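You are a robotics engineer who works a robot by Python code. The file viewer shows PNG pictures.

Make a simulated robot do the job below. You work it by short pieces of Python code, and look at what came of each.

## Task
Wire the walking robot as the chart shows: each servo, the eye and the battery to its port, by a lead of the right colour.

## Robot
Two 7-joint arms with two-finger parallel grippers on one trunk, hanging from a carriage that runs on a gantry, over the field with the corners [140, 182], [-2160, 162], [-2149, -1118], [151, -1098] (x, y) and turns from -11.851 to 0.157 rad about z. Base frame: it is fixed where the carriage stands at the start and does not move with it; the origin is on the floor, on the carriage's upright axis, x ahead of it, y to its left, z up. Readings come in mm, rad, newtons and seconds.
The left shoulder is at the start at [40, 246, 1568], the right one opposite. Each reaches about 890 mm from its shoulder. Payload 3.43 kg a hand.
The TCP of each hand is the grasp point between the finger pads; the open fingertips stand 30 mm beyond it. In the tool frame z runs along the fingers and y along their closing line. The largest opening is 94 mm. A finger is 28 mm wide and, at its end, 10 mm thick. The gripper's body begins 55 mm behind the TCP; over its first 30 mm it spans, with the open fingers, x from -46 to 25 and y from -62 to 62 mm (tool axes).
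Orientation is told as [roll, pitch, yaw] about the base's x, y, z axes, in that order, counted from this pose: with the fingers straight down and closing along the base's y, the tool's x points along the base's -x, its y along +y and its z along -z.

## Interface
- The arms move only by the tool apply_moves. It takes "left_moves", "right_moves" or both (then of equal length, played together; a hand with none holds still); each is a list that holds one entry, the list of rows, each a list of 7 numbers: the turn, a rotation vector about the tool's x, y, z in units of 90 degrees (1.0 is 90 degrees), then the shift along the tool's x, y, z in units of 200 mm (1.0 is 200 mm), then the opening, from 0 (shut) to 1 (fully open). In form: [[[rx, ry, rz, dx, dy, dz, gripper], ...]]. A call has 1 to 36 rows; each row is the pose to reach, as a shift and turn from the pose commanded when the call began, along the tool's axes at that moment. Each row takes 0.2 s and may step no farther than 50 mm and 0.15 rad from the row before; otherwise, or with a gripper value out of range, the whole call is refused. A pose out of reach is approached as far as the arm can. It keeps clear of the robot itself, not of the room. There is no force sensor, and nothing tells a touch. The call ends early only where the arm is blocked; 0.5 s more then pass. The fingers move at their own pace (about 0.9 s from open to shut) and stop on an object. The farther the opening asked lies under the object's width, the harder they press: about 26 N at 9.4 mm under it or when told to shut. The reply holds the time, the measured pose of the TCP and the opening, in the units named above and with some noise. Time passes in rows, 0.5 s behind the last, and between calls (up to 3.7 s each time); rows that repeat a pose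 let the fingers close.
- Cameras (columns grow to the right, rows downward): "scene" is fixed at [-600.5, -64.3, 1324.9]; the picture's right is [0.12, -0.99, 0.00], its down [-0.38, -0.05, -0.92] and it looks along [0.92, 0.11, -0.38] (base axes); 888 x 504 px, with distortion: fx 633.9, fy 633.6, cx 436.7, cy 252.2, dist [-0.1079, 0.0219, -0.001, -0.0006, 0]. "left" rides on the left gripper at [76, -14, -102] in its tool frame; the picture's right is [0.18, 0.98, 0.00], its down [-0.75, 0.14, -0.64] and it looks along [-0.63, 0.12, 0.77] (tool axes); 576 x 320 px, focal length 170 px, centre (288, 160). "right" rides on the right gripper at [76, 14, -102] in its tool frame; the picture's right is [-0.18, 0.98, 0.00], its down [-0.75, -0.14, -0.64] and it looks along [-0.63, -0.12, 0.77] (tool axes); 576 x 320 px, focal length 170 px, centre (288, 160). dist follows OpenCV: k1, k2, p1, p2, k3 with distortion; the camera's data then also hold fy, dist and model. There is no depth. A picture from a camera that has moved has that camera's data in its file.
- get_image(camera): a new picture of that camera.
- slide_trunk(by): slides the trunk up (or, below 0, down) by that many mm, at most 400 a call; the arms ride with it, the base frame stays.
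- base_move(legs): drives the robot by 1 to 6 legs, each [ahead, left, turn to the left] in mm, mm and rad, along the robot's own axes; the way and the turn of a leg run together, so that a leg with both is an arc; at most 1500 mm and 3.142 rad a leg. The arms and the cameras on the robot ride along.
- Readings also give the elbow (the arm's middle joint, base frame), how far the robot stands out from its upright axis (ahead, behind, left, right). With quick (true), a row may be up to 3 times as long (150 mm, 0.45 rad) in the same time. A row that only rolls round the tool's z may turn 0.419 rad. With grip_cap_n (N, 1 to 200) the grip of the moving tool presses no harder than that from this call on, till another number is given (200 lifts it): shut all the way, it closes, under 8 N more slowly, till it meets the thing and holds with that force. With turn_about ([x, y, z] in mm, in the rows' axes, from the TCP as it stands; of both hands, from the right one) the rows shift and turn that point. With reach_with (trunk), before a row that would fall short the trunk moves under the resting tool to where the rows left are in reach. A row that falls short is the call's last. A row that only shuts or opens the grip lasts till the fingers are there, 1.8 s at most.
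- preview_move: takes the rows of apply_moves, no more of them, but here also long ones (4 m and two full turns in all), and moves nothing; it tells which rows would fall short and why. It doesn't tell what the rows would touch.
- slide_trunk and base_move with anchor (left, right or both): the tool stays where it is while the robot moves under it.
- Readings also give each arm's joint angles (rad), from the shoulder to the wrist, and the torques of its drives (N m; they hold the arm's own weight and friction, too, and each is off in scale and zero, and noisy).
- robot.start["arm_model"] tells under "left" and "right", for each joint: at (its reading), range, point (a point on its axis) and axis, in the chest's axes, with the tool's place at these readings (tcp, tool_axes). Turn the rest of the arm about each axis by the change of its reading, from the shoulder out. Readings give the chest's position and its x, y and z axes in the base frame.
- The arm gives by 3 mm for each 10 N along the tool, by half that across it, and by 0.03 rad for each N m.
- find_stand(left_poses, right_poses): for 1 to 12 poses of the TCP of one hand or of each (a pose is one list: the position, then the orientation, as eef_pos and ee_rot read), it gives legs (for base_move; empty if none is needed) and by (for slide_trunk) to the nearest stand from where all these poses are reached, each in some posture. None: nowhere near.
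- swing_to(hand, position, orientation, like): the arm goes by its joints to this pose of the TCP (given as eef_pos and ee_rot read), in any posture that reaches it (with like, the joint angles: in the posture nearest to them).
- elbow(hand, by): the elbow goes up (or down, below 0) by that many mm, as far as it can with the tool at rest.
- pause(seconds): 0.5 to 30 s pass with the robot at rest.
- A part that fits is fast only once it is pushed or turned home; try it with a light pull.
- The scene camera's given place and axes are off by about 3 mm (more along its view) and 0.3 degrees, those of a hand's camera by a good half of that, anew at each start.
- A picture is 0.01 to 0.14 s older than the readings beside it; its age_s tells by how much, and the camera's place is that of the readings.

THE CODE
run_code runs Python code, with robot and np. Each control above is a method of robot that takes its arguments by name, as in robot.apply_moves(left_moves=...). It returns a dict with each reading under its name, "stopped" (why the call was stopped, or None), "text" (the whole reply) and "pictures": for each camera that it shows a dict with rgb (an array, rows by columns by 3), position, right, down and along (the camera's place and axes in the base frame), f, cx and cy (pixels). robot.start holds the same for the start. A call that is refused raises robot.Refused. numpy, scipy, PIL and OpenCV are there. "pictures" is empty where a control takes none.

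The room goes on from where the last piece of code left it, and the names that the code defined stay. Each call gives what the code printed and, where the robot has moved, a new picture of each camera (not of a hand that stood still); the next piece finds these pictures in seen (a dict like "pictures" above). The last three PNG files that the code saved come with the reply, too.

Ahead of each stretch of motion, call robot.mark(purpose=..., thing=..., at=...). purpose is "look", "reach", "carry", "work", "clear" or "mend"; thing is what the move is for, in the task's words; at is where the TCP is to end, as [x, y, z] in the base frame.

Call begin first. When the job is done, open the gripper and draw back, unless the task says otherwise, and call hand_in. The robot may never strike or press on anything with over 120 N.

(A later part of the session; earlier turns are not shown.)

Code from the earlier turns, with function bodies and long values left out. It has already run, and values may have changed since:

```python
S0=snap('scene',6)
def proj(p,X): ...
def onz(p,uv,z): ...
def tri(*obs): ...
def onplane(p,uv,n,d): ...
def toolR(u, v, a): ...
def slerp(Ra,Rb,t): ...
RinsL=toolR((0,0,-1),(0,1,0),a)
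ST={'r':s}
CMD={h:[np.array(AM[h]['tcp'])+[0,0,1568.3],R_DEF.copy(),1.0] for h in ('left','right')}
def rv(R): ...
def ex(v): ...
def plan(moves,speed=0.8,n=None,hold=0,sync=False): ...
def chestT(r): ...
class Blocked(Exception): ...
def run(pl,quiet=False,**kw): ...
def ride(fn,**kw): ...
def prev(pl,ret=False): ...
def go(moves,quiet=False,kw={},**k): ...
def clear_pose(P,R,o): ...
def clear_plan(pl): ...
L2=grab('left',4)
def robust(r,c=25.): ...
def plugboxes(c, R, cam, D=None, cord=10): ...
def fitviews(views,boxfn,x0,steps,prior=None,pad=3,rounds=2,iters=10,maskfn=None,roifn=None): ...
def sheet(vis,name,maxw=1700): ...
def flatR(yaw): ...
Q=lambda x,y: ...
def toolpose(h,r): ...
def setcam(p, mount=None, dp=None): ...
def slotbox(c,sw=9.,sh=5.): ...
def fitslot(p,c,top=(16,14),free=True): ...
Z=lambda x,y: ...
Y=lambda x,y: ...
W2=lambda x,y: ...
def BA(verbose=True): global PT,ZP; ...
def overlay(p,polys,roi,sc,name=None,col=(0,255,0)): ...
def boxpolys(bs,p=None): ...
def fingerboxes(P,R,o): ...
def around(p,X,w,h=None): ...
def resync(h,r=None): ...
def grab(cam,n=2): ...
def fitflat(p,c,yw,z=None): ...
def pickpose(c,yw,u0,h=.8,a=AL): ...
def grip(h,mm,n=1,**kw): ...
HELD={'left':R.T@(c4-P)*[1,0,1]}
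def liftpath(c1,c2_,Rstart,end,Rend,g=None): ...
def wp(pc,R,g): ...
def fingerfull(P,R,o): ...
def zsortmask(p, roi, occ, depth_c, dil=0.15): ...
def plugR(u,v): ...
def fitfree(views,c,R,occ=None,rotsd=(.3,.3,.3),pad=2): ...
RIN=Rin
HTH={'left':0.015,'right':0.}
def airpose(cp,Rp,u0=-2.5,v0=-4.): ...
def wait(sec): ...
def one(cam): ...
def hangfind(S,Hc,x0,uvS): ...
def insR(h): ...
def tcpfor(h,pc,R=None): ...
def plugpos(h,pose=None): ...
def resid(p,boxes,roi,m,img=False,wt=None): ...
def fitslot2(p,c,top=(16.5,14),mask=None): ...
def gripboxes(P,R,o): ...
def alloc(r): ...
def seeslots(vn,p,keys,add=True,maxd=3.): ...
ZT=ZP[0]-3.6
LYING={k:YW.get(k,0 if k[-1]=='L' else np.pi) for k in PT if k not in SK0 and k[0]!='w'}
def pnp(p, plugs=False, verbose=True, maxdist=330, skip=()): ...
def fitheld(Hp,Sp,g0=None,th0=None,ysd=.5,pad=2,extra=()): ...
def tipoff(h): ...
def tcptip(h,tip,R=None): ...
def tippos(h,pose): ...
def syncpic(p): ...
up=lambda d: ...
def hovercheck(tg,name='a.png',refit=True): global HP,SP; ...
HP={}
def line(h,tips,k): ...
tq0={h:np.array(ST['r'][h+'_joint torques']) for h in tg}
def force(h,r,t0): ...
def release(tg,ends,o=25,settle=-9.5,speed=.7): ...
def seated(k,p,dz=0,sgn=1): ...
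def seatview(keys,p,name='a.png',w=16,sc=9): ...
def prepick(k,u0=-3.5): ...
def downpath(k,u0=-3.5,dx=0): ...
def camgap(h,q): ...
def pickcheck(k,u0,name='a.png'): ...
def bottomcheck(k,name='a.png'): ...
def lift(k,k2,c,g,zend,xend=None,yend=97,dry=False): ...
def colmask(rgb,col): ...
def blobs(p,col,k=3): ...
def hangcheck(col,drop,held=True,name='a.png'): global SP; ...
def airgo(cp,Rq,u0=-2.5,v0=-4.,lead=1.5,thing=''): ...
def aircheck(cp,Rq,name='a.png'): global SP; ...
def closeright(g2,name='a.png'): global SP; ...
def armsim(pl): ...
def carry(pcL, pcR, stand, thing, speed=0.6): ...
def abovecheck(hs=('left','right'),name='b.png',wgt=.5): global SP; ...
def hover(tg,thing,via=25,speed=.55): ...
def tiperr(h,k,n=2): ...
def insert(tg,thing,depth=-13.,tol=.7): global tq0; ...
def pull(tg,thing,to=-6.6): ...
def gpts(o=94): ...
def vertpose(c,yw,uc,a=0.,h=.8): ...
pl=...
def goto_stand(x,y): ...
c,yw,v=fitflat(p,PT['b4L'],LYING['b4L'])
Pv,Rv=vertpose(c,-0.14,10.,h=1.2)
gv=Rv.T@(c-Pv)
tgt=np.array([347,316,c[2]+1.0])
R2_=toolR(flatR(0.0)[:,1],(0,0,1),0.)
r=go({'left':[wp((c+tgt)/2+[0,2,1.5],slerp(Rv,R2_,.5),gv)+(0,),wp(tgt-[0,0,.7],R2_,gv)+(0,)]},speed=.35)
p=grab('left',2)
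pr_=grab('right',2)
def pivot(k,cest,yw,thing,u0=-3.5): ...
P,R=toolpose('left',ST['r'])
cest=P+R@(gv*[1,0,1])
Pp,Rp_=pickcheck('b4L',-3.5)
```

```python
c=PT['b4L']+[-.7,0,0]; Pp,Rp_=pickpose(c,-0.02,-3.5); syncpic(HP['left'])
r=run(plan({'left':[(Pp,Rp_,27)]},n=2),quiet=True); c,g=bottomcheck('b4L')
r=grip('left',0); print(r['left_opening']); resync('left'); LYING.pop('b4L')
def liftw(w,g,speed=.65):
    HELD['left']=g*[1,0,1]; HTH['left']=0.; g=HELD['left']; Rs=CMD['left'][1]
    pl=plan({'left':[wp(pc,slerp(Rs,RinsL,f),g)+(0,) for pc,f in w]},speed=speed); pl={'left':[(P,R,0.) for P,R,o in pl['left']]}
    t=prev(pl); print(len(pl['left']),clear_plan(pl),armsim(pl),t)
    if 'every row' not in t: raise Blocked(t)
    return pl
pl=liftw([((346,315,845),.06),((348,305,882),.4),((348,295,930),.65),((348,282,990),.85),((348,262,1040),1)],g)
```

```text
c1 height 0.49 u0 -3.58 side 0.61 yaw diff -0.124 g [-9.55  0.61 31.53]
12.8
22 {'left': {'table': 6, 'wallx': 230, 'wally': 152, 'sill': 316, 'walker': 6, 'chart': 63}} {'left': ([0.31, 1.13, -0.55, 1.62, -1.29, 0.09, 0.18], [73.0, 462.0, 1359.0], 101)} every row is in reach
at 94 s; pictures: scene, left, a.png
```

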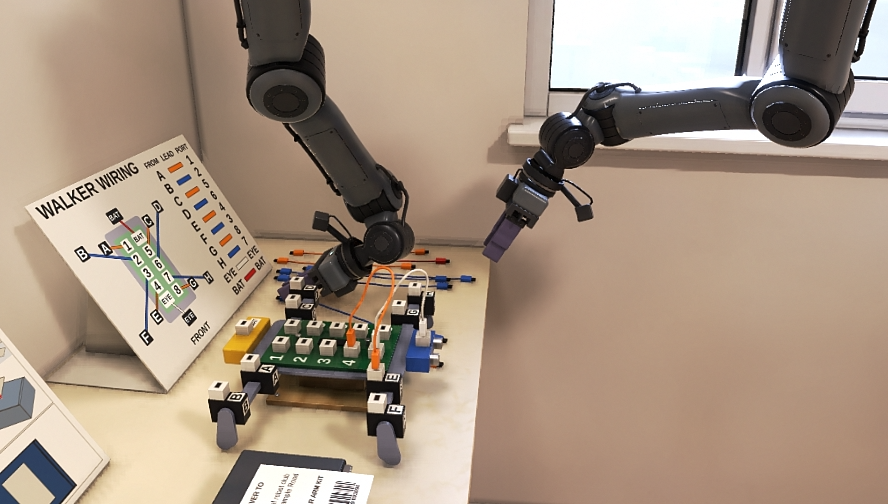

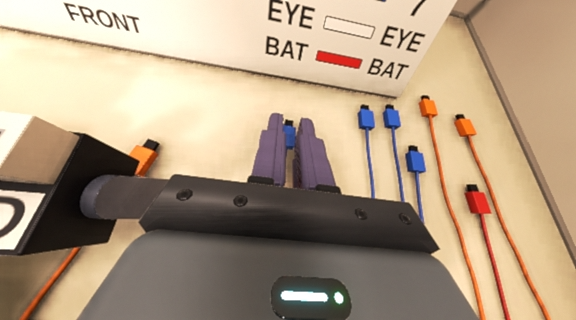

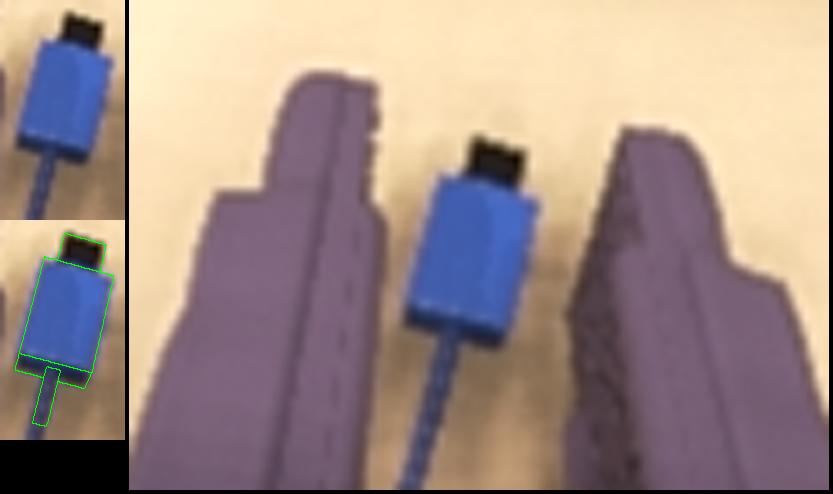

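```python
print(onz(L2,(420,25),ZT),onz(L2,(390,18),ZT),onz(HP['left'],(470,15),ZT),onplane(S0,(203,150),(1,0,0),643))
pl=liftw([((346,315,845),.06),((349,305,882),.4),((349,293,930),.65),((349,275,990),.8),((349,245,1035),.9)],g)
robot.mark(purpose='carry',thing='blue lead',at=pl['left'][-1][0].tolist())
r=run(pl); print(r['stands out'])
pr_=grab('right',2); SP=grab('scene',2); sheet([overlay(pr_,[],(260,40,460,180),4),overlay(SP,[],(270,130,470,350),3.5)],'a.png')
```

```text
[634.45 598.41 820.25] [566.67 595.09 820.25] [645.19 608.58 820.25] [ 643.    593.05 1012.65]
20 {'left': {'table': 6, 'wallx': 229, 'wally': 171, 'sill': 316, 'walker': 6, 'chart': 63}} {'left': ([0.36, 1.09, -0.6, 1.72, -1.33, -0.12, 0.31], [84.0, 455.0, 1351.0], 101)} every row is in reach
left [ 347.2  268.2 1061.3] err [-1.8   3.    0.28] rot err [-4. -2. -2.] open 12.7 q [0.325, 1.127, -0.579, 1.742, -1.299, -0.101, 0.314] el [83.5, 461.7, 1361.8]
t 98.5 chest [-41.9, -83.9, 1502.6] stopped None
[469.0, 94.0, 623.0, 396.0]
at 99 s; pictures: scene, left, a.png
```

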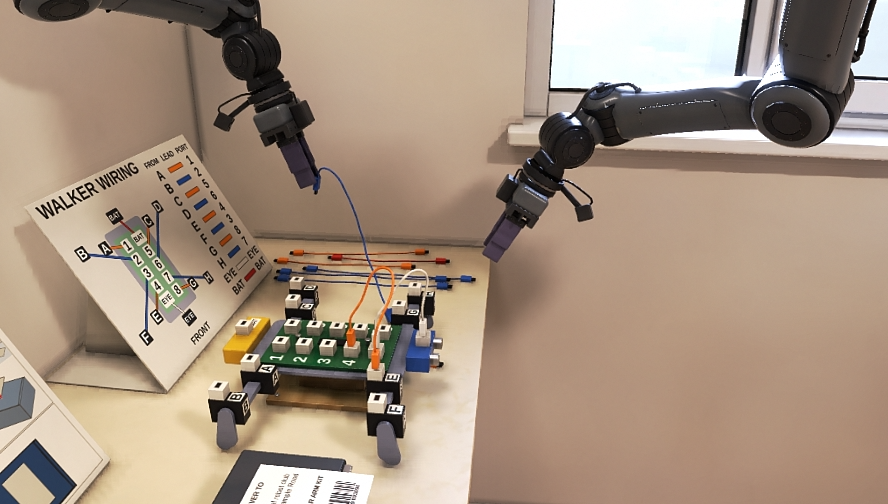

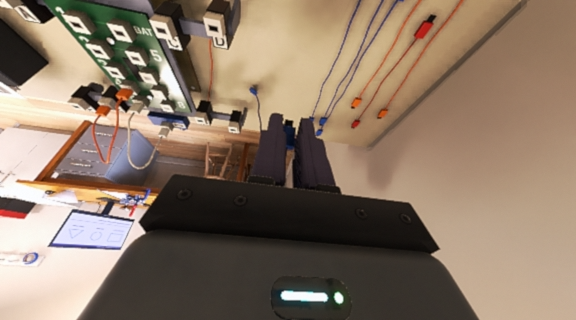

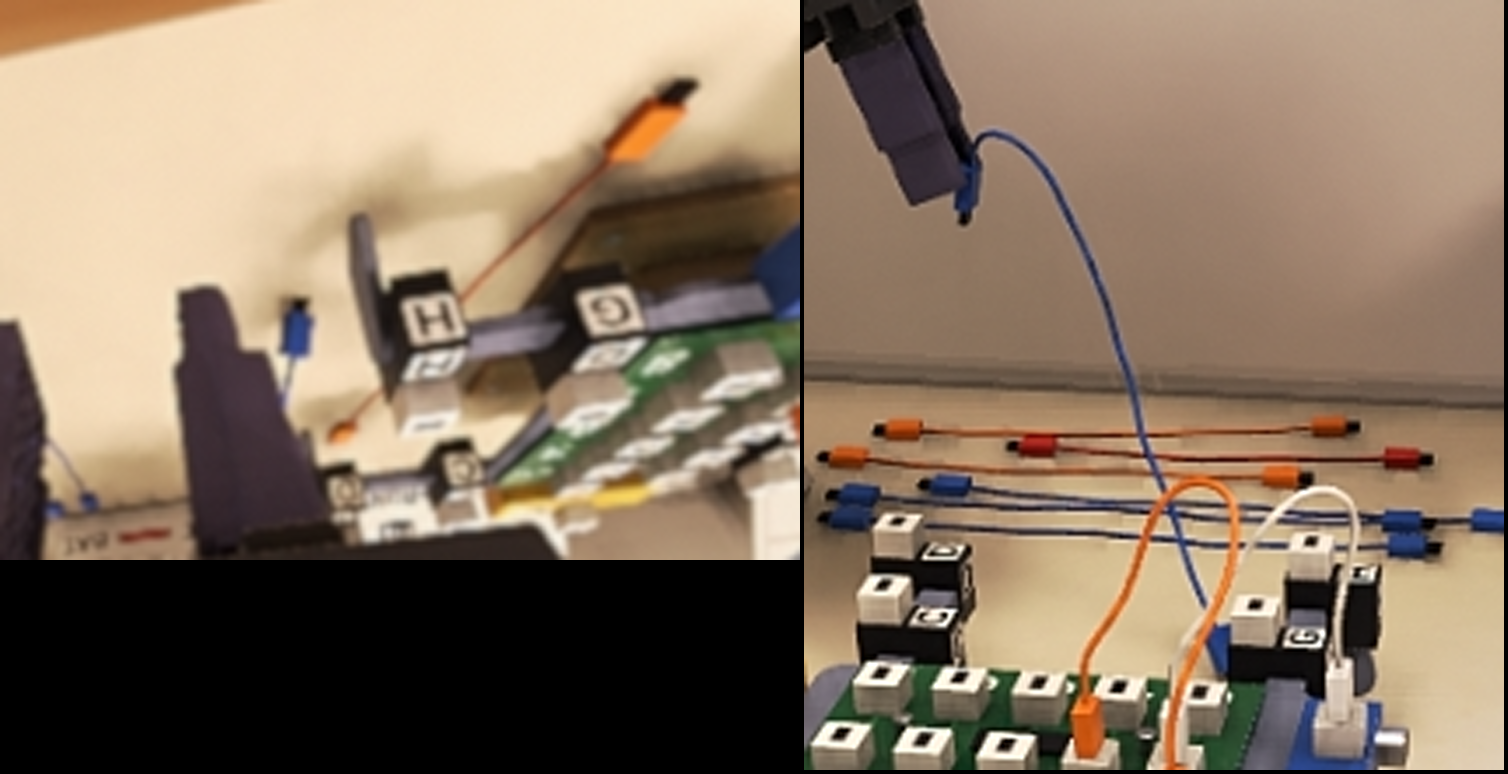

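```python
g=HELD['left']
robot.mark(purpose='carry',thing='blue lead',at=wp((365,97,1154),RinsL,g)[0].tolist())
r=go({'left':[wp((355,200,1110),RinsL,g)+(0,),wp((365,97,1154),RinsL,g)+(0,)]},speed=.55)
```

```text
left [ 361.6  123.8 1178.4] err [-3.4   2.77  1.87] rot err [-2. -6.  2.] open 12.7 q [0.815, 1.094, -0.941, 2.046, -1.262, 0.035, 0.817] el [145.2, 448.1, 1396.4]
t 101.3 chest [-42.1, -84.1, 1504.2] stopped None
at 101 s; pictures: scene, left
```

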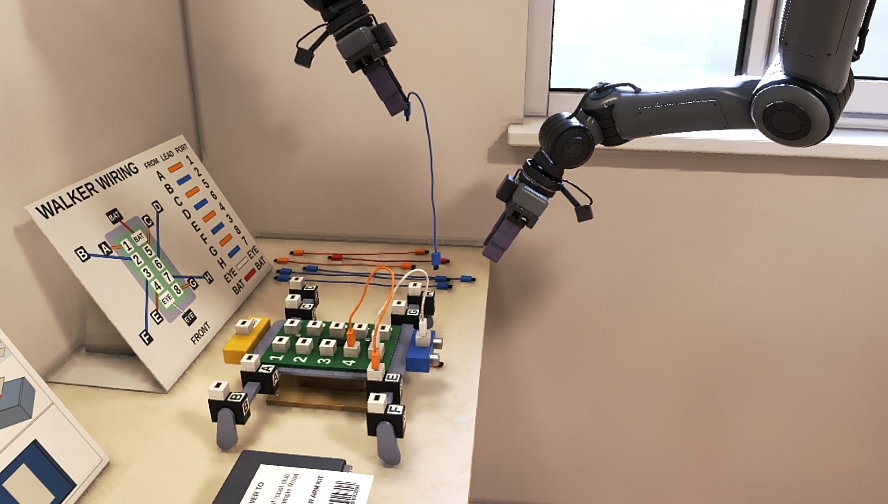

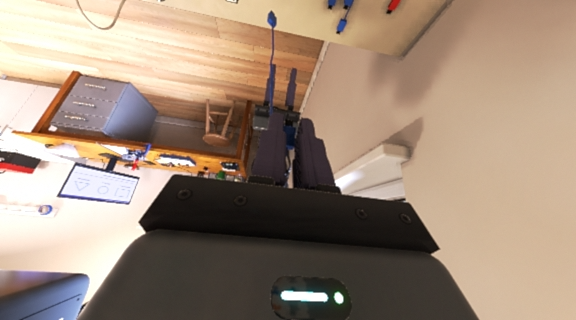

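```python
cp,Rq=hangcheck('b',236)
```

```text
right pnp [ 0.15 -0.23 -0.   -0.13  0.32 -0.43] [] ['b1R', 'b3R', 'o4R']
left held [-8.93  0.14 32.7 ] th 0.011 tip [-0.16  0.14 47.49] sd [0.1  0.14 0.12 0.01] 8.7
pred [361.8   49.14 918.38] found [361.8   60.12 907.25] in right [291.78 152.99] [247.2  110.93]
hanging [369.93  61.19 903.24] u [-0.074, -0.022, -0.997] v [-0.665, -0.744, 0.066] [0.68 0.15 0.36 0.02 0.05 0.03]
at 103 s; pictures: a.png
```

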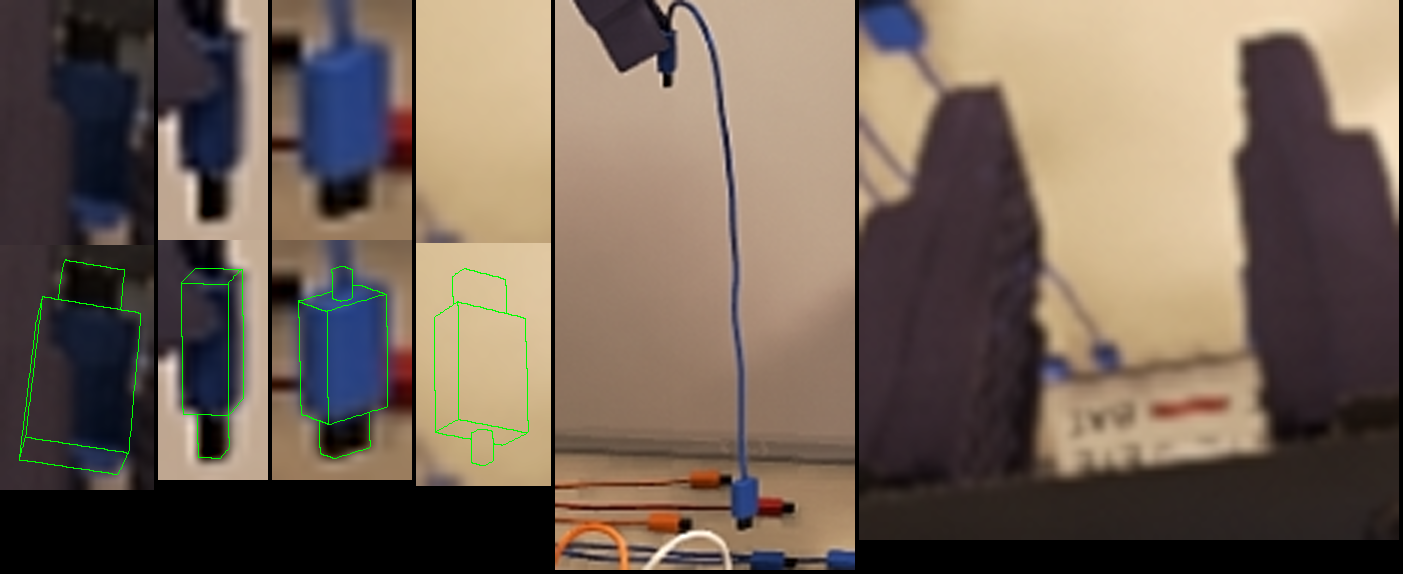

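```python
Lp=grab('left',3); SP=grab('scene',3); pnp(Lp,True,maxdist=450)
bl=min(blobs(Lp,'b',3),key=lambda b:np.linalg.norm(b[0]-[272,19])); bs=min(blobs(SP,'b'),key=lambda b:np.linalg.norm(b[0]-[435,259])); c0,e=tri((SP,bs[0]),(Lp,bl[0])); print(c0,e)
vis=[]
for yw in (-.75,.75):
    cp,Rq,sd,v=fitfree([SP,Lp],c0,plugR((0,0,-1),ex([0,0,yw])@[0,-1,0]),rotsd=(.1,.5,.1)); vis+=v; print(cp,Rq[:,1],Rq[:,2],sd)
sheet(vis+[overlay(Lp,[],(240,0,320,90),6)],'a.png')
```

```text
no landmarks
[335.73  56.37 918.75] [array([ 0.2, -0.1]), array([-0. , -0.4])]
[336.49  56.67 918.31] [-0.04 -0.01 -1.  ] [-0.69 -0.72  0.04] [0.09 0.11 0.15 0.01 0.02 0.01]
[337.16  56.5  918.45] [-0.3  -0.04 -0.95] [ 0.79 -0.58 -0.23] [0.14 0.17 0.26 0.01 0.04 0.01]
at 103 s; pictures: a.png
```

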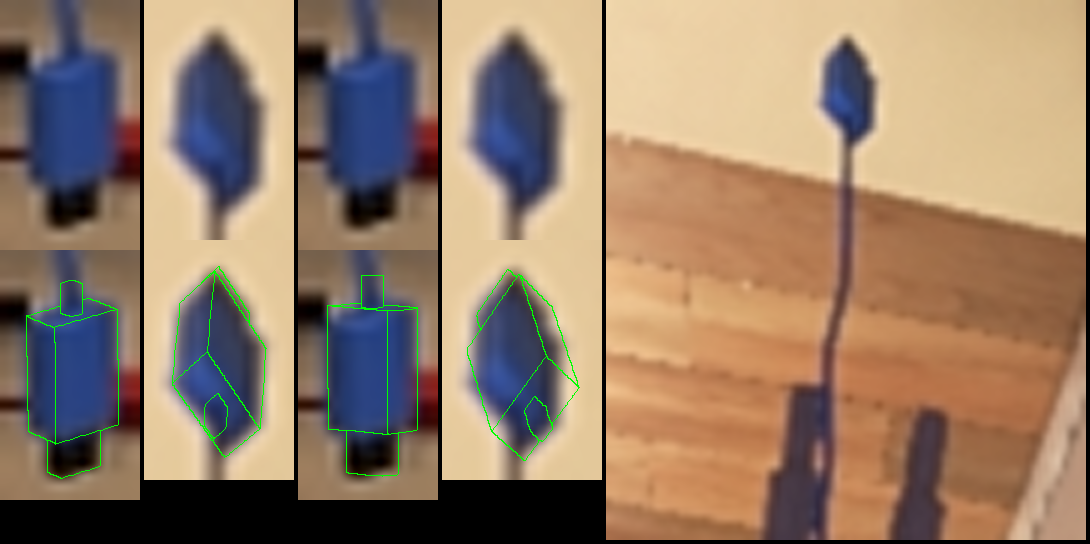

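```python
def airgo(cp,Rq,u0=-2.5,v0=-4.5,lead=2.,thing='',mix=.4,o=30):
    Rq2=slerp(Rq,plugR((0,0,-1),(0,-1,0)),mix); cp=cp+[0,lead,-.3]
    P,R=airpose(cp,Rq2,u0,v0); syncpic(HP['right'])
    pl=plan({'right':[(P+Rq2[:,2]*32+up(2),R,o+2),(P,R,o)]},speed=.55); t=prev(pl); print(clear_plan(pl),armsim(pl),t)
    if 'every row' not in t: raise Blocked(t)
    robot.mark(purpose='reach',thing=thing,at=P.tolist()); run(pl); return cp,Rq
cp,Rq,sd,v=fitfree([SP,Lp],c0,plugR((0,0,-1),ex([0,0,-.75])@[0,-1,0]),rotsd=(.1,.5,.1))
cp,Rq=airgo(cp,Rq,thing='blue lead, second plug',mix=.12,lead=1.,o=34); g2=aircheck(cp,Rq)
```

```text
{'right': {'table': 86, 'wallx': 226, 'wally': 493, 'sill': 155, 'walker': 12, 'chart': 319}} {'right': ([0.3, 0.11, -1.1, 1.42, -0.37, -0.93, 0.61], [112.0, -340.0, 1184.0], 145)} every row is in reach
right [325.6  41.9 939.4] err [ 0.07 -1.17 -0.74] rot err [-1.  3. -3.] open 35.1 q [0.302, 0.098, -1.103, 1.403, -0.374, -0.927, 0.607] el [105.4, -338.9, 1183.7]
t 106.4 chest [-42.0, -84.2, 1504.2] stopped None
plug [336.59  55.41 918.07  -0.12   0.05  -0.14] g [-5.4  -0.88 26.68] u0 -1.4 v0 -5.5
at 106 s; pictures: scene, right, a.png
```

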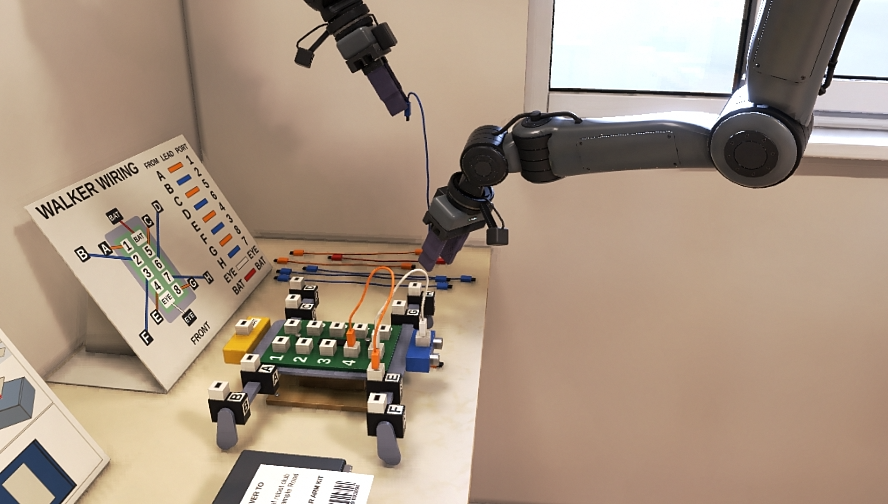

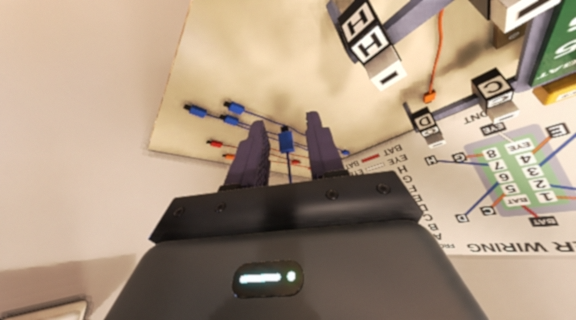

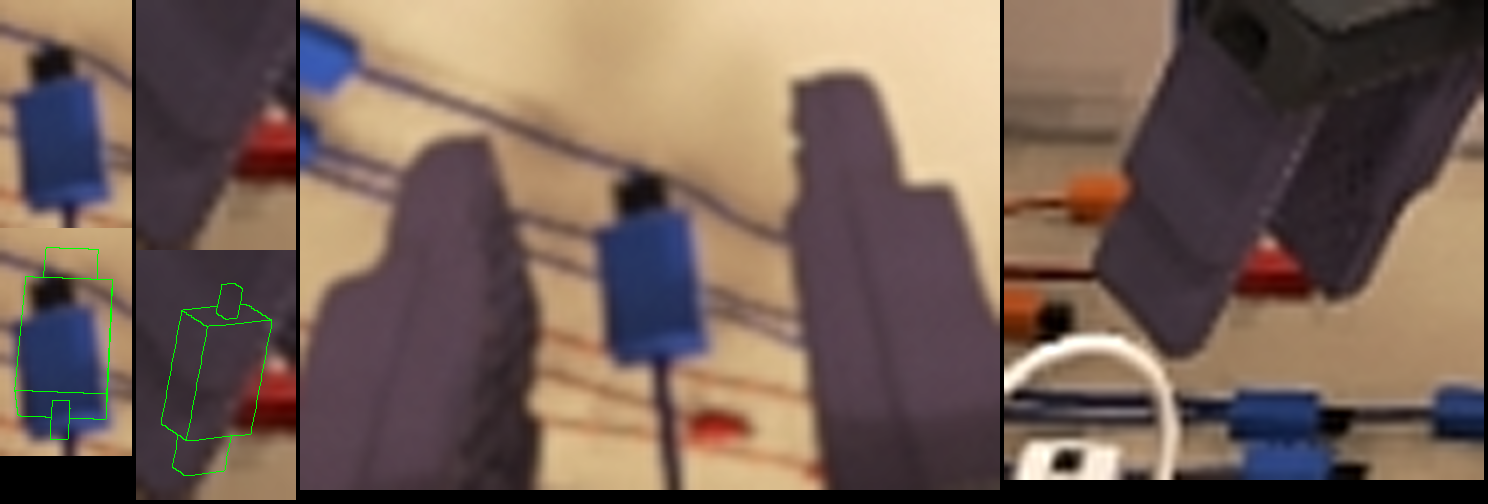

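```python
def aircheck2(col,Rq,name='a.png',scene=False):
    global SP
    p=grab('right',2); Lp=grab('left',2); SP=grab('scene',2); HP['right']=p; pnp(p,True,verbose=False); P,R=p['tp']; occ=fingerfull(P,R,ST['r']['right_opening']); pred=P+R@[-8,0,30]
    b=min(blobs(p,col,4),key=lambda b:np.linalg.norm(b[0]-proj(p,pred)[0])); bl=min(blobs(Lp,col,3),key=lambda b:np.linalg.norm(b[0]-proj(Lp,pred)[0]))
    c0,e=tri((p,b[0]),(Lp,bl[0])); print(c0,e,pred)
    def bf(x,q): return plugboxes(x[:3],Rq@ex(x[3:]),q['position'],cord=5)
    x,sd,e,v=fitviews([p,Lp]+([SP] if scene else []),bf,[*c0,0,0,0],[.4,.4,.4,.03,.05,.03],prior=lambda x:x[3:]*150,pad=2,rounds=3,iters=8,maskfn=lambda q,roi:zsortmask(q,roi,occ,c0-25*q['along']))
    g=R.T@(x[:3]-P); d=np.array([-14,0,30])-g; Rn=Rq@ex(x[3:]); print('plug',x,'g',g,'u0',round(d@RIN[:,1],1),'v0',round(d@RIN[:,2]+3.6,1),'rot in hand',rv(R.T@Rn@RIN.T),sd)
    sheet(v+[overlay(p,[],around(p,P+R@[0,0,20],50,35),6),overlay(Lp,[],around(Lp,pred,30),8)],name); return x[:3],Rn,g
cp,Rq2,g2=aircheck2('b',Rq)
```

```text
[345.32  63.28 917.19] [array([-0.6,  0.3]), array([-0.3, -0.4])] [338.26  58.98 916.36]
plug [345.93  63.09 915.86  -0.02  -0.08   0.02] g [-14.87  -3.46  34.1 ] u0 -3.1 v0 6.4 rot in hand [ 0.02 -0.02 -0.01] [0.07 0.08 0.11 0.01 0.02 0.  ]
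at 106 s; pictures: a.png
```

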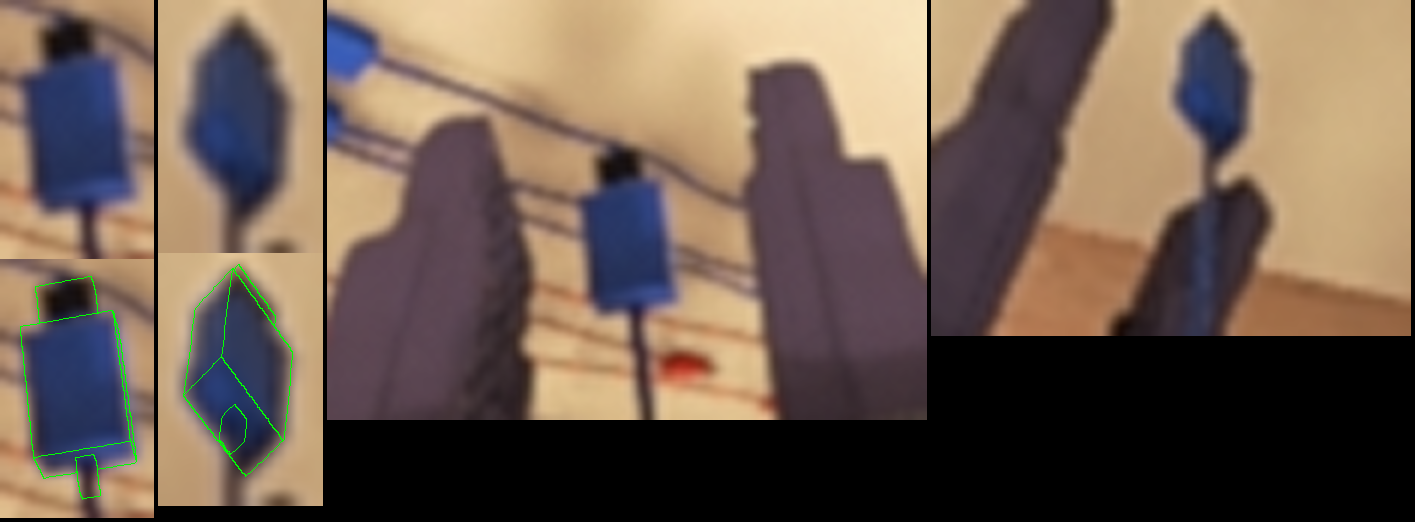

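```python
cp_old=cp.copy(); cp,Rq2,g2=aircheck2('b',Rq2,'b.png'); print('crept',cp-cp_old)
P,R=airpose(cp+[.7,.5,-.2],Rq2,-2.5,-4.); syncpic(HP['right'])
robot.mark(purpose='reach',thing='blue lead, second plug',at=P.tolist())
r=run(plan({'right':[(P,R,30)]},n=3),quiet=True)
cp,Rq2,g2=aircheck2('b',Rq2)
```

```text
[345.3   63.29 917.17] [array([-0.6,  0.3]), array([-0.3, -0.4])] [338.25  58.99 916.36]
plug [345.93  63.11 915.86   0.    -0.01   0.  ] g [-14.89  -3.46  34.11] u0 -3.1 v0 6.4 rot in hand [ 0.02 -0.02 -0.01] [0.08 0.08 0.11 0.01 0.02 0.  ]
crept [-0.    0.01  0.  ]
[345.77  63.25 917.16] [array([-0.6,  0.3]), array([-0.3, -0.4])] [348.82  65.96 915.44]
plug [346.39  63.32 915.91  -0.01   0.02  -0.  ] g [-5.09  0.26 27.86] u0 -2.6 v0 -5.2 rot in hand [ 0.   -0.01  0.02] [0.07 0.08 0.11 0.01 0.02 0.  ]
at 108 s; pictures: scene, right, b.png, a.png
```

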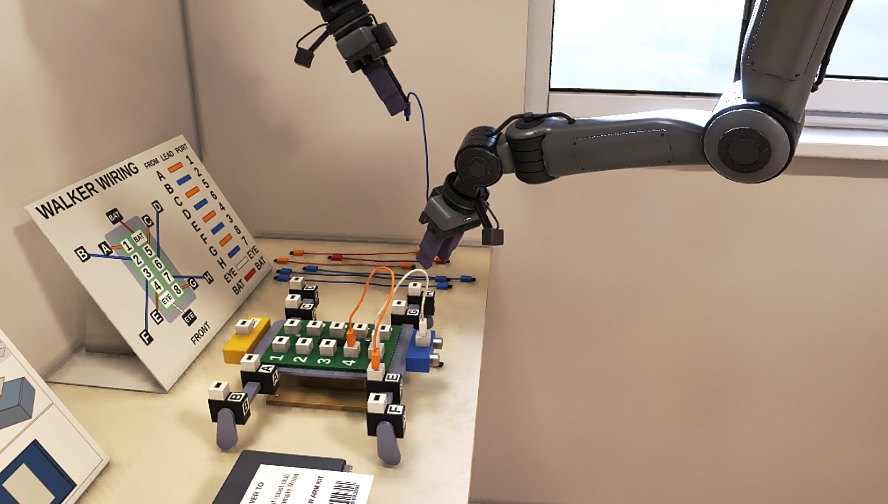

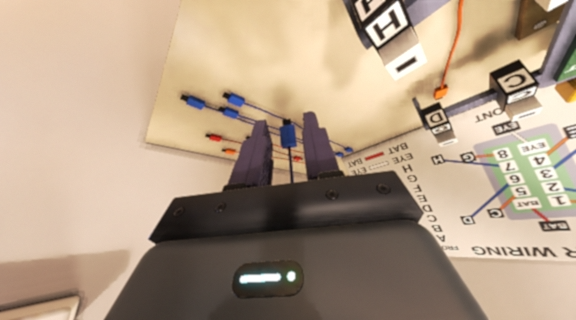

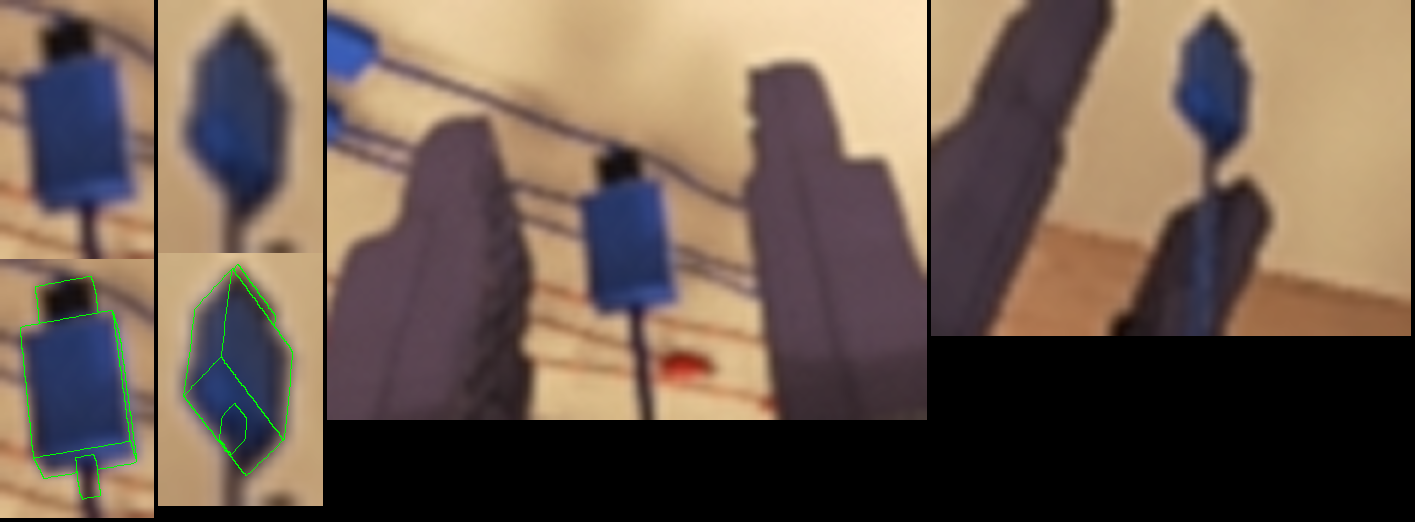

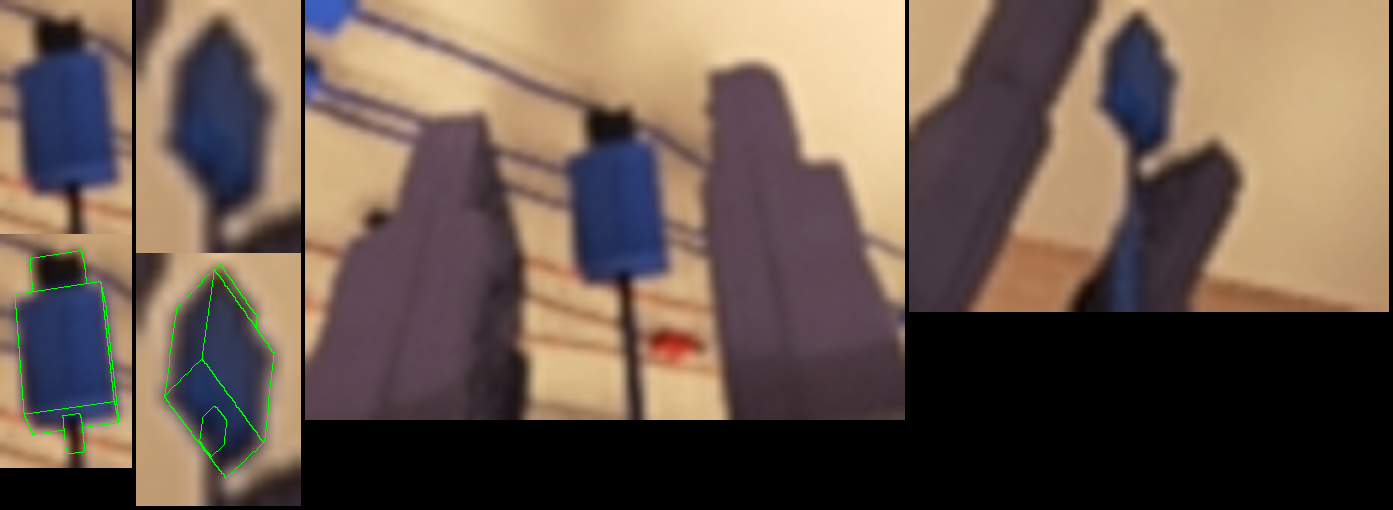

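```python
r=grip('right',0); print(r['right_opening']); assert 12<r['right_opening']<14
HELD['right']=g2*[1,0,1]; HTH['right']=0.
def carry(pcL,pcR,stand,thing,speed=.6):
    resync('left'); resync('right'); c=np.array(ST['r']['chest position']); d=np.array([stand[0]-c[0],stand[1]-c[1],0])
    pl=plan({'left':[tcpfor('left',np.array(pcL)-d)],'right':[tcpfor('right',np.array(pcR)-d)]},speed=speed)
    t=prev(pl); print(clear_plan(pl),armsim(pl),t)
    if 'every row' not in t or 'short' in t: raise Blocked(t)
    robot.mark(purpose='carry',thing=thing,at=tcpfor('left',pcL)[0].tolist())
    r=run(pl); so=r['stands out']; print('left side will reach y',stand[1]+so[2])
    if stand[1]+so[2]>575: raise Blocked('wall')
    return goto_stand(*stand)
r=carry((83,172,1052),(-32,62,1052),(-340,-65),'blue lead to servo F and port 3')
```

```text
13.2
{'left': {'table': 222, 'wallx': 197, 'wally': 262, 'sill': 257, 'walker': 162, 'chart': 192}, 'right': {'table': 88, 'wallx': 249, 'wally': 488, 'sill': 196, 'walker': 41, 'chart': 324}} {'left': ([0.7, 1.06, -1.03, 1.73, -1.12, 0.05, 0.48], [134.0, 444.0, 1370.0], 184), 'right': ([0.36, 0.1, -0.84, 1.76, -1.44, -0.9, 0.84], [136.0, -342.0, 1193.0], 143)} every row is in reach
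left [ 382.3  176.  1074.8] err [ 1.63 -1.25 -0.78] rot err [ 6.  1. -3.] open 12.7 q [0.691, 1.07, -1.019, 1.738, -1.119, 0.049, 0.485] el [136.1, 443.7, 1371.0]
right [ 265.8   23.3 1074.2] err [-0.35 -1.26  0.62] rot err [-1.  1. -0.] open 13.2 q [0.452, 0.152, -0.965, 1.766, -1.361, -0.819, 0.895] el [156.6, -360.5, 1203.3]
t 111.3 chest [-41.9, -83.7, 1504.4] stopped None
left side will reach y 545.0
left [  85.7  202.  1074.6] err [ 1.35 -0.37  0.82] rot err [ 4.  3. -2.] open 12.7 q [0.691, 1.07, -1.019, 1.738, -1.119, 0.049, 0.485] el [-164.0, 467.1, 1369.3]
right [ -28.3   47.5 1075. ] err [-0.7  -0.29  3.22] rot err [-2. -1. -1.] open 13.2 q [0.452, 0.152, -0.965, 1.766, -1.363, -0.819, 0.899] el [-131.6, -340.4, 1207.6]
t 113.6 chest [-333.8, -65.6, 1502.6] stopped None
[[1.0, 0.0004, -0.0001], [-0.0004, 1.0, 0.0], [0.0001, 0.0, 1.0]]
at 114 s; pictures: scene, right, left
```

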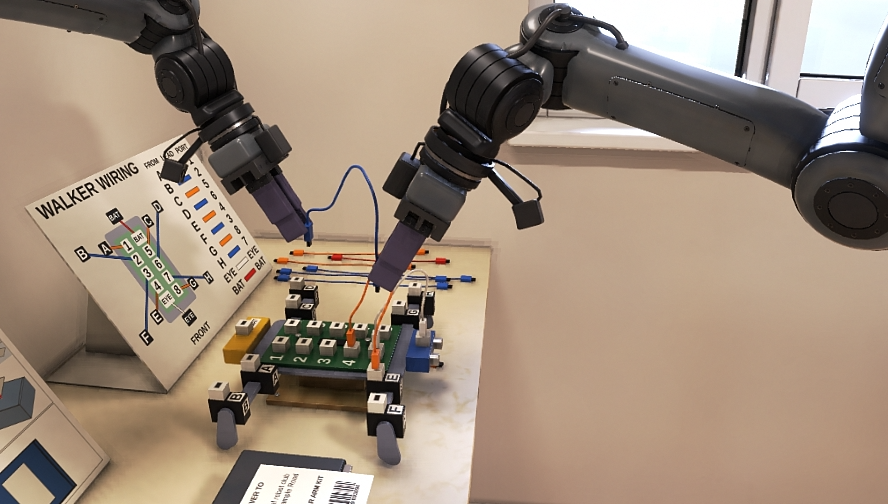

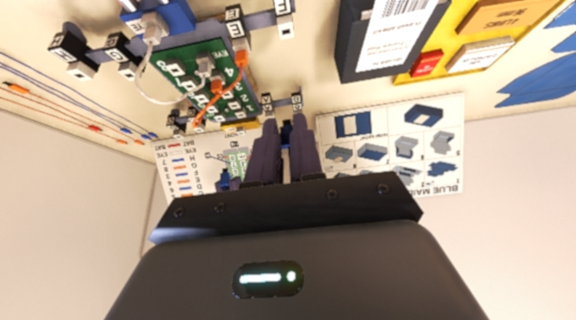

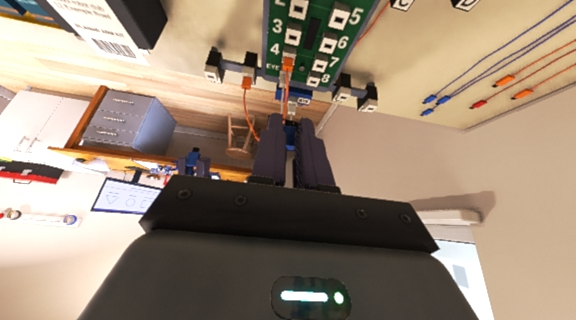

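```python
abovecheck(name='a.png',wgt=.6)
```

```text
left pnp [ 1.01 -0.67  0.43 -0.53 -0.8  -0.38] [] ['5', '6', '3', '8', '7', '2']
left held [-8.71  0.72 32.08] th -0.004 tip [-0.17  0.72 47.01] sd [0.1  0.15 0.11 0.01] 9.5
   tip change [-0.01  0.58 -0.48]
right pnp [ 0.81  0.78  0.58  0.77 -1.04  0.48] [] ['F', '8']
right held [-5.11  0.5  28.06] th -0.047 tip [ 2.78  0.5  43.35] sd [0.17 0.11 0.14 0.02] 10.9
   tip change [-0.73  0.5   0.59]
at 114 s; pictures: a.png
```

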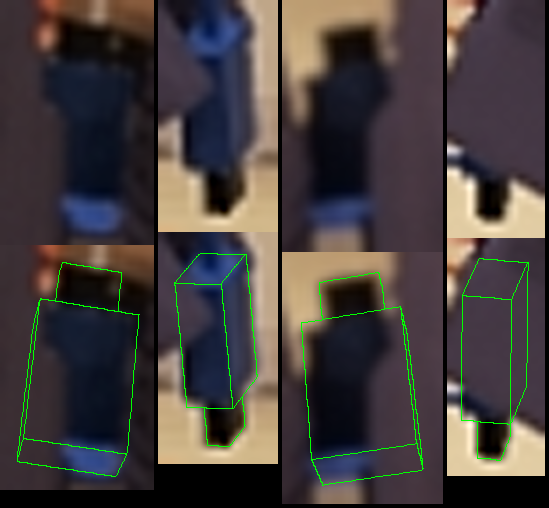

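```python
HELD['right']=np.array([-5.11,.3,28.06]); HTH['right']=-.04
def hover(tg,thing,via=25,speed=.55,pre={}):
    for h in tg: syncpic(HP[h])
    pl=plan({h:pre.get(h,[])+[tcptip(h,PT[k]+up(via)),tcptip(h,PT[k]+up(7.5))] for h,k in tg.items()},speed=speed)
    for h,k in tg.items(): pl[h].append((*tcptip(h,PT[k]+up(6)),CMD[h][2]))
    t=prev(pl); print(armsim(pl),t)
    if 'every row' not in t or 'short' in t: raise Blocked(t)
    h=list(tg)[0]; robot.mark(purpose='carry',thing=thing,at=pl[h][-1][0].tolist())
    r=run(pl); return hovercheck(tg)
tg={'left':'3','right':'F'}
hover(tg,'blue lead to servo F and port 3',via=45);
```

```text
{'left': ([0.59, 0.88, -1.13, 1.42, -0.94, 0.01, 0.25], [-149.0, 423.0, 1312.0], 183), 'right': ([0.36, 0.17, -1.11, 1.51, -0.89, -0.78, 0.46], [-161.0, -343.0, 1191.0], 150)} every row is in reach
left [ 82.3 186.7 948.3] err [0.32 0.48 0.88] rot err [ 3. -3.  3.] open 12.7 q [0.588, 0.878, -1.122, 1.424, -0.942, 0.01, 0.251] el [-151.3, 421.9, 1312.3]
right [-38.2  53.2 953.4] err [-0.41 -0.69 -0.92] rot err [-2. -1.  2.] open 13.1 q [0.403, 0.187, -1.166, 1.504, -0.881, -0.752, 0.506] el [-150.7, -347.0, 1197.3]
t 116.1 chest [-334.2, -65.6, 1502.2] stopped None
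left pnp [-0.01 -0.82  0.63 -0.92 -0.53 -1.  ] [] ['C', '5', 'BAT', '6', '1', '3', 'G', '2']
left 3 tip-slot [ 0.07 -0.27  7.43] rot err [ 1. -2.  1.] open 12.7
right pnp [ 0.6   0.37  0.88  0.21 -0.55  0.15] [] ['F', '8', '7']
right F tip-slot [ 0.07 -0.42  5.53] rot err [-2. -0.  3.] open 13.1
at 116 s; pictures: scene, right, left, a.png
```

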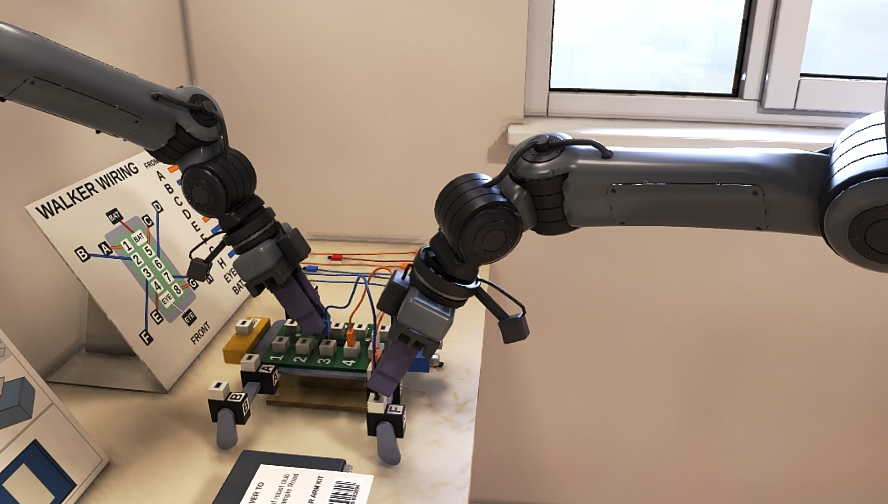

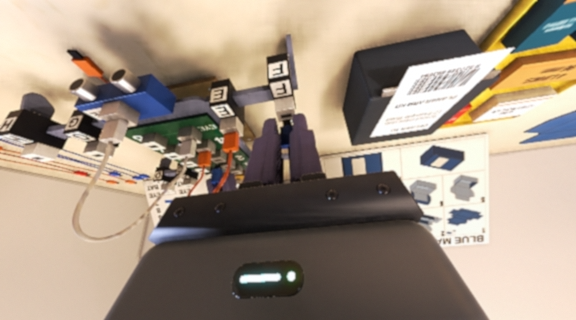

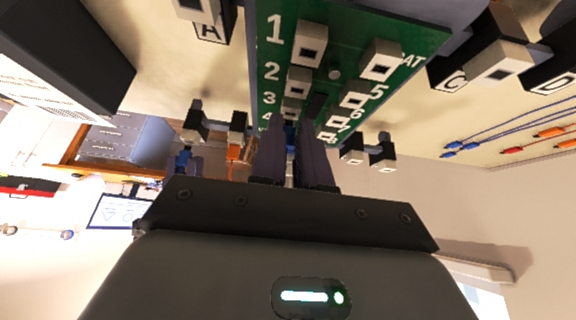

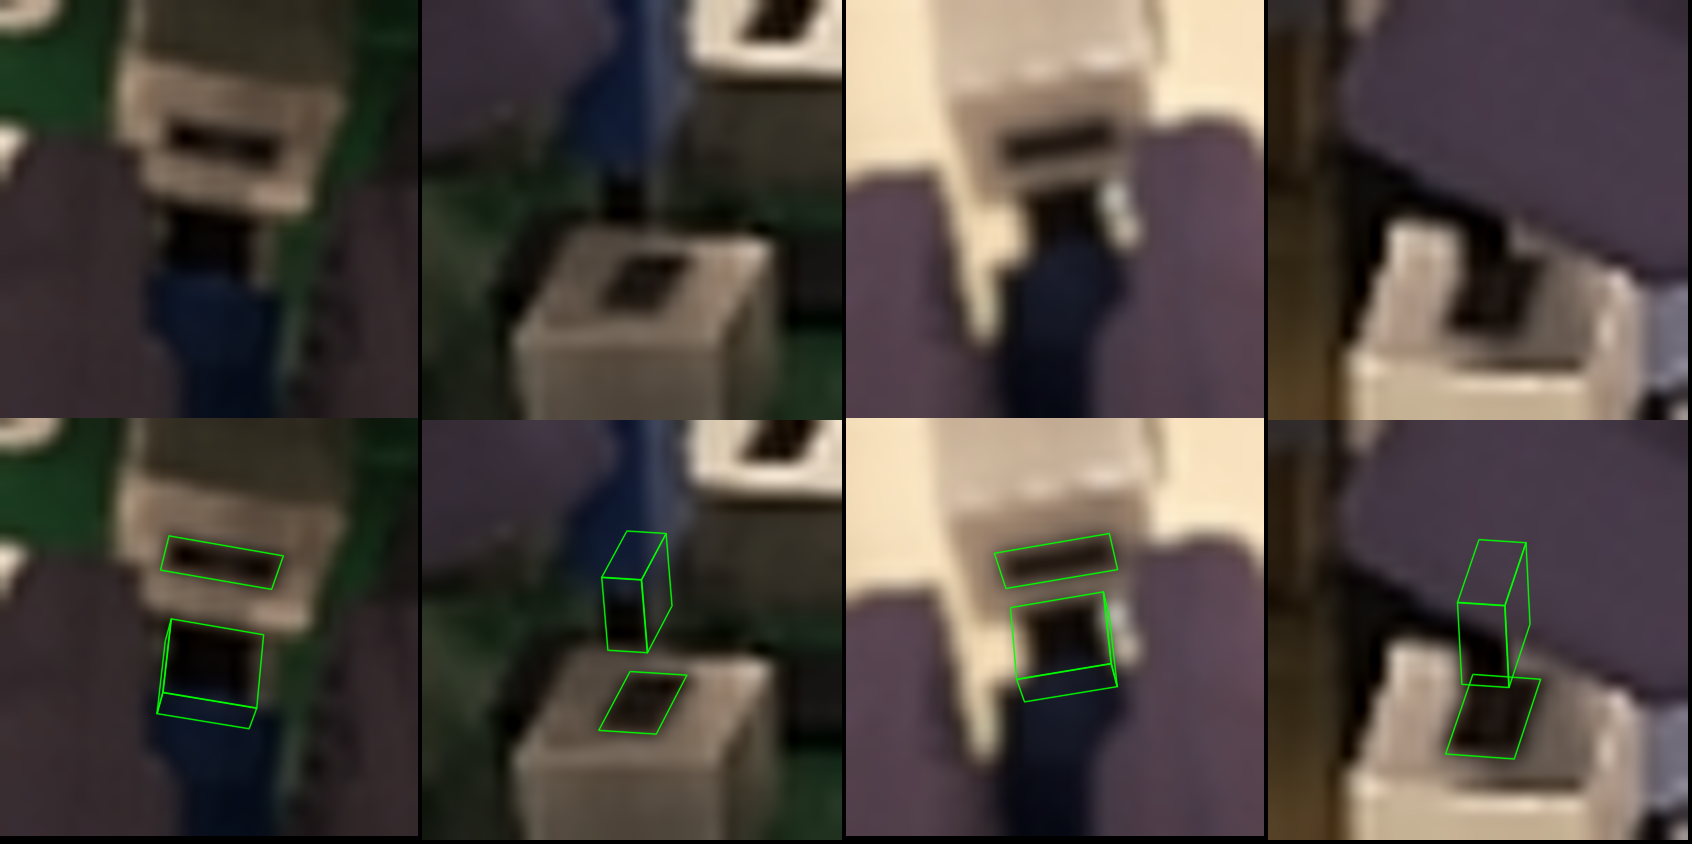

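```python
def press(tg,thing,depth=-13.,gain=.8):
    global tq0,OFF
    OFF={}
    for h,k in tg.items():
        e=tiperr(h,k); syncpic(HP[h]); OFF[h]=e*[1,1,0]*(1-gain)
        if np.abs(e[:2]).max()>1.6: raise Blocked('off line')
    h0=list(tg)[0]; robot.mark(purpose='work',thing=thing,at=tcptip(h0,PT[tg[h0]]+up(-8))[0].tolist())
    tq0={h:np.array(ST['r'][h+'_joint torques']) for h in tg}
    r=run({h:line(h,[OFF[h]+up(z) for z in (3.5,1.5,-1,-4,-7.5,-10.5,depth)],k) for h,k in tg.items()},quiet=True)
    for h in tg: print(h,'force on hand',force(h,r,tq0[h]))
    return hovercheck(tg)
press(tg,'blue lead: press plugs into servo F and port 3');
```

```text
left 3 tip [ 0.07 -0.28  7.43] 8 marks
right F tip [ 0.05 -0.43  5.52] 3 marks
left force on hand [-5.57  1.52 15.67]
right force on hand [ 0.35 -4.97 10.65]
left pnp [ 0.03 -0.74 -0.08 -0.05 -0.87 -0.61] [('A', [1.5, 0.6])] ['C', '5', 'A', 'BAT', '6', '1', '2']
left 3 tip-slot [ 1.08  0.06 -8.2 ] rot err [-12.   6.  -8.] open 12.7
right pnp [ 0.69 -0.26  0.9   0.14 -0.85 -0.35] [] ['8']
right F tip-slot [-0.28 -0.12 -7.54] rot err [ 2. -3. -5.] open 13.1
at 118 s; pictures: scene, right, left, a.png
```

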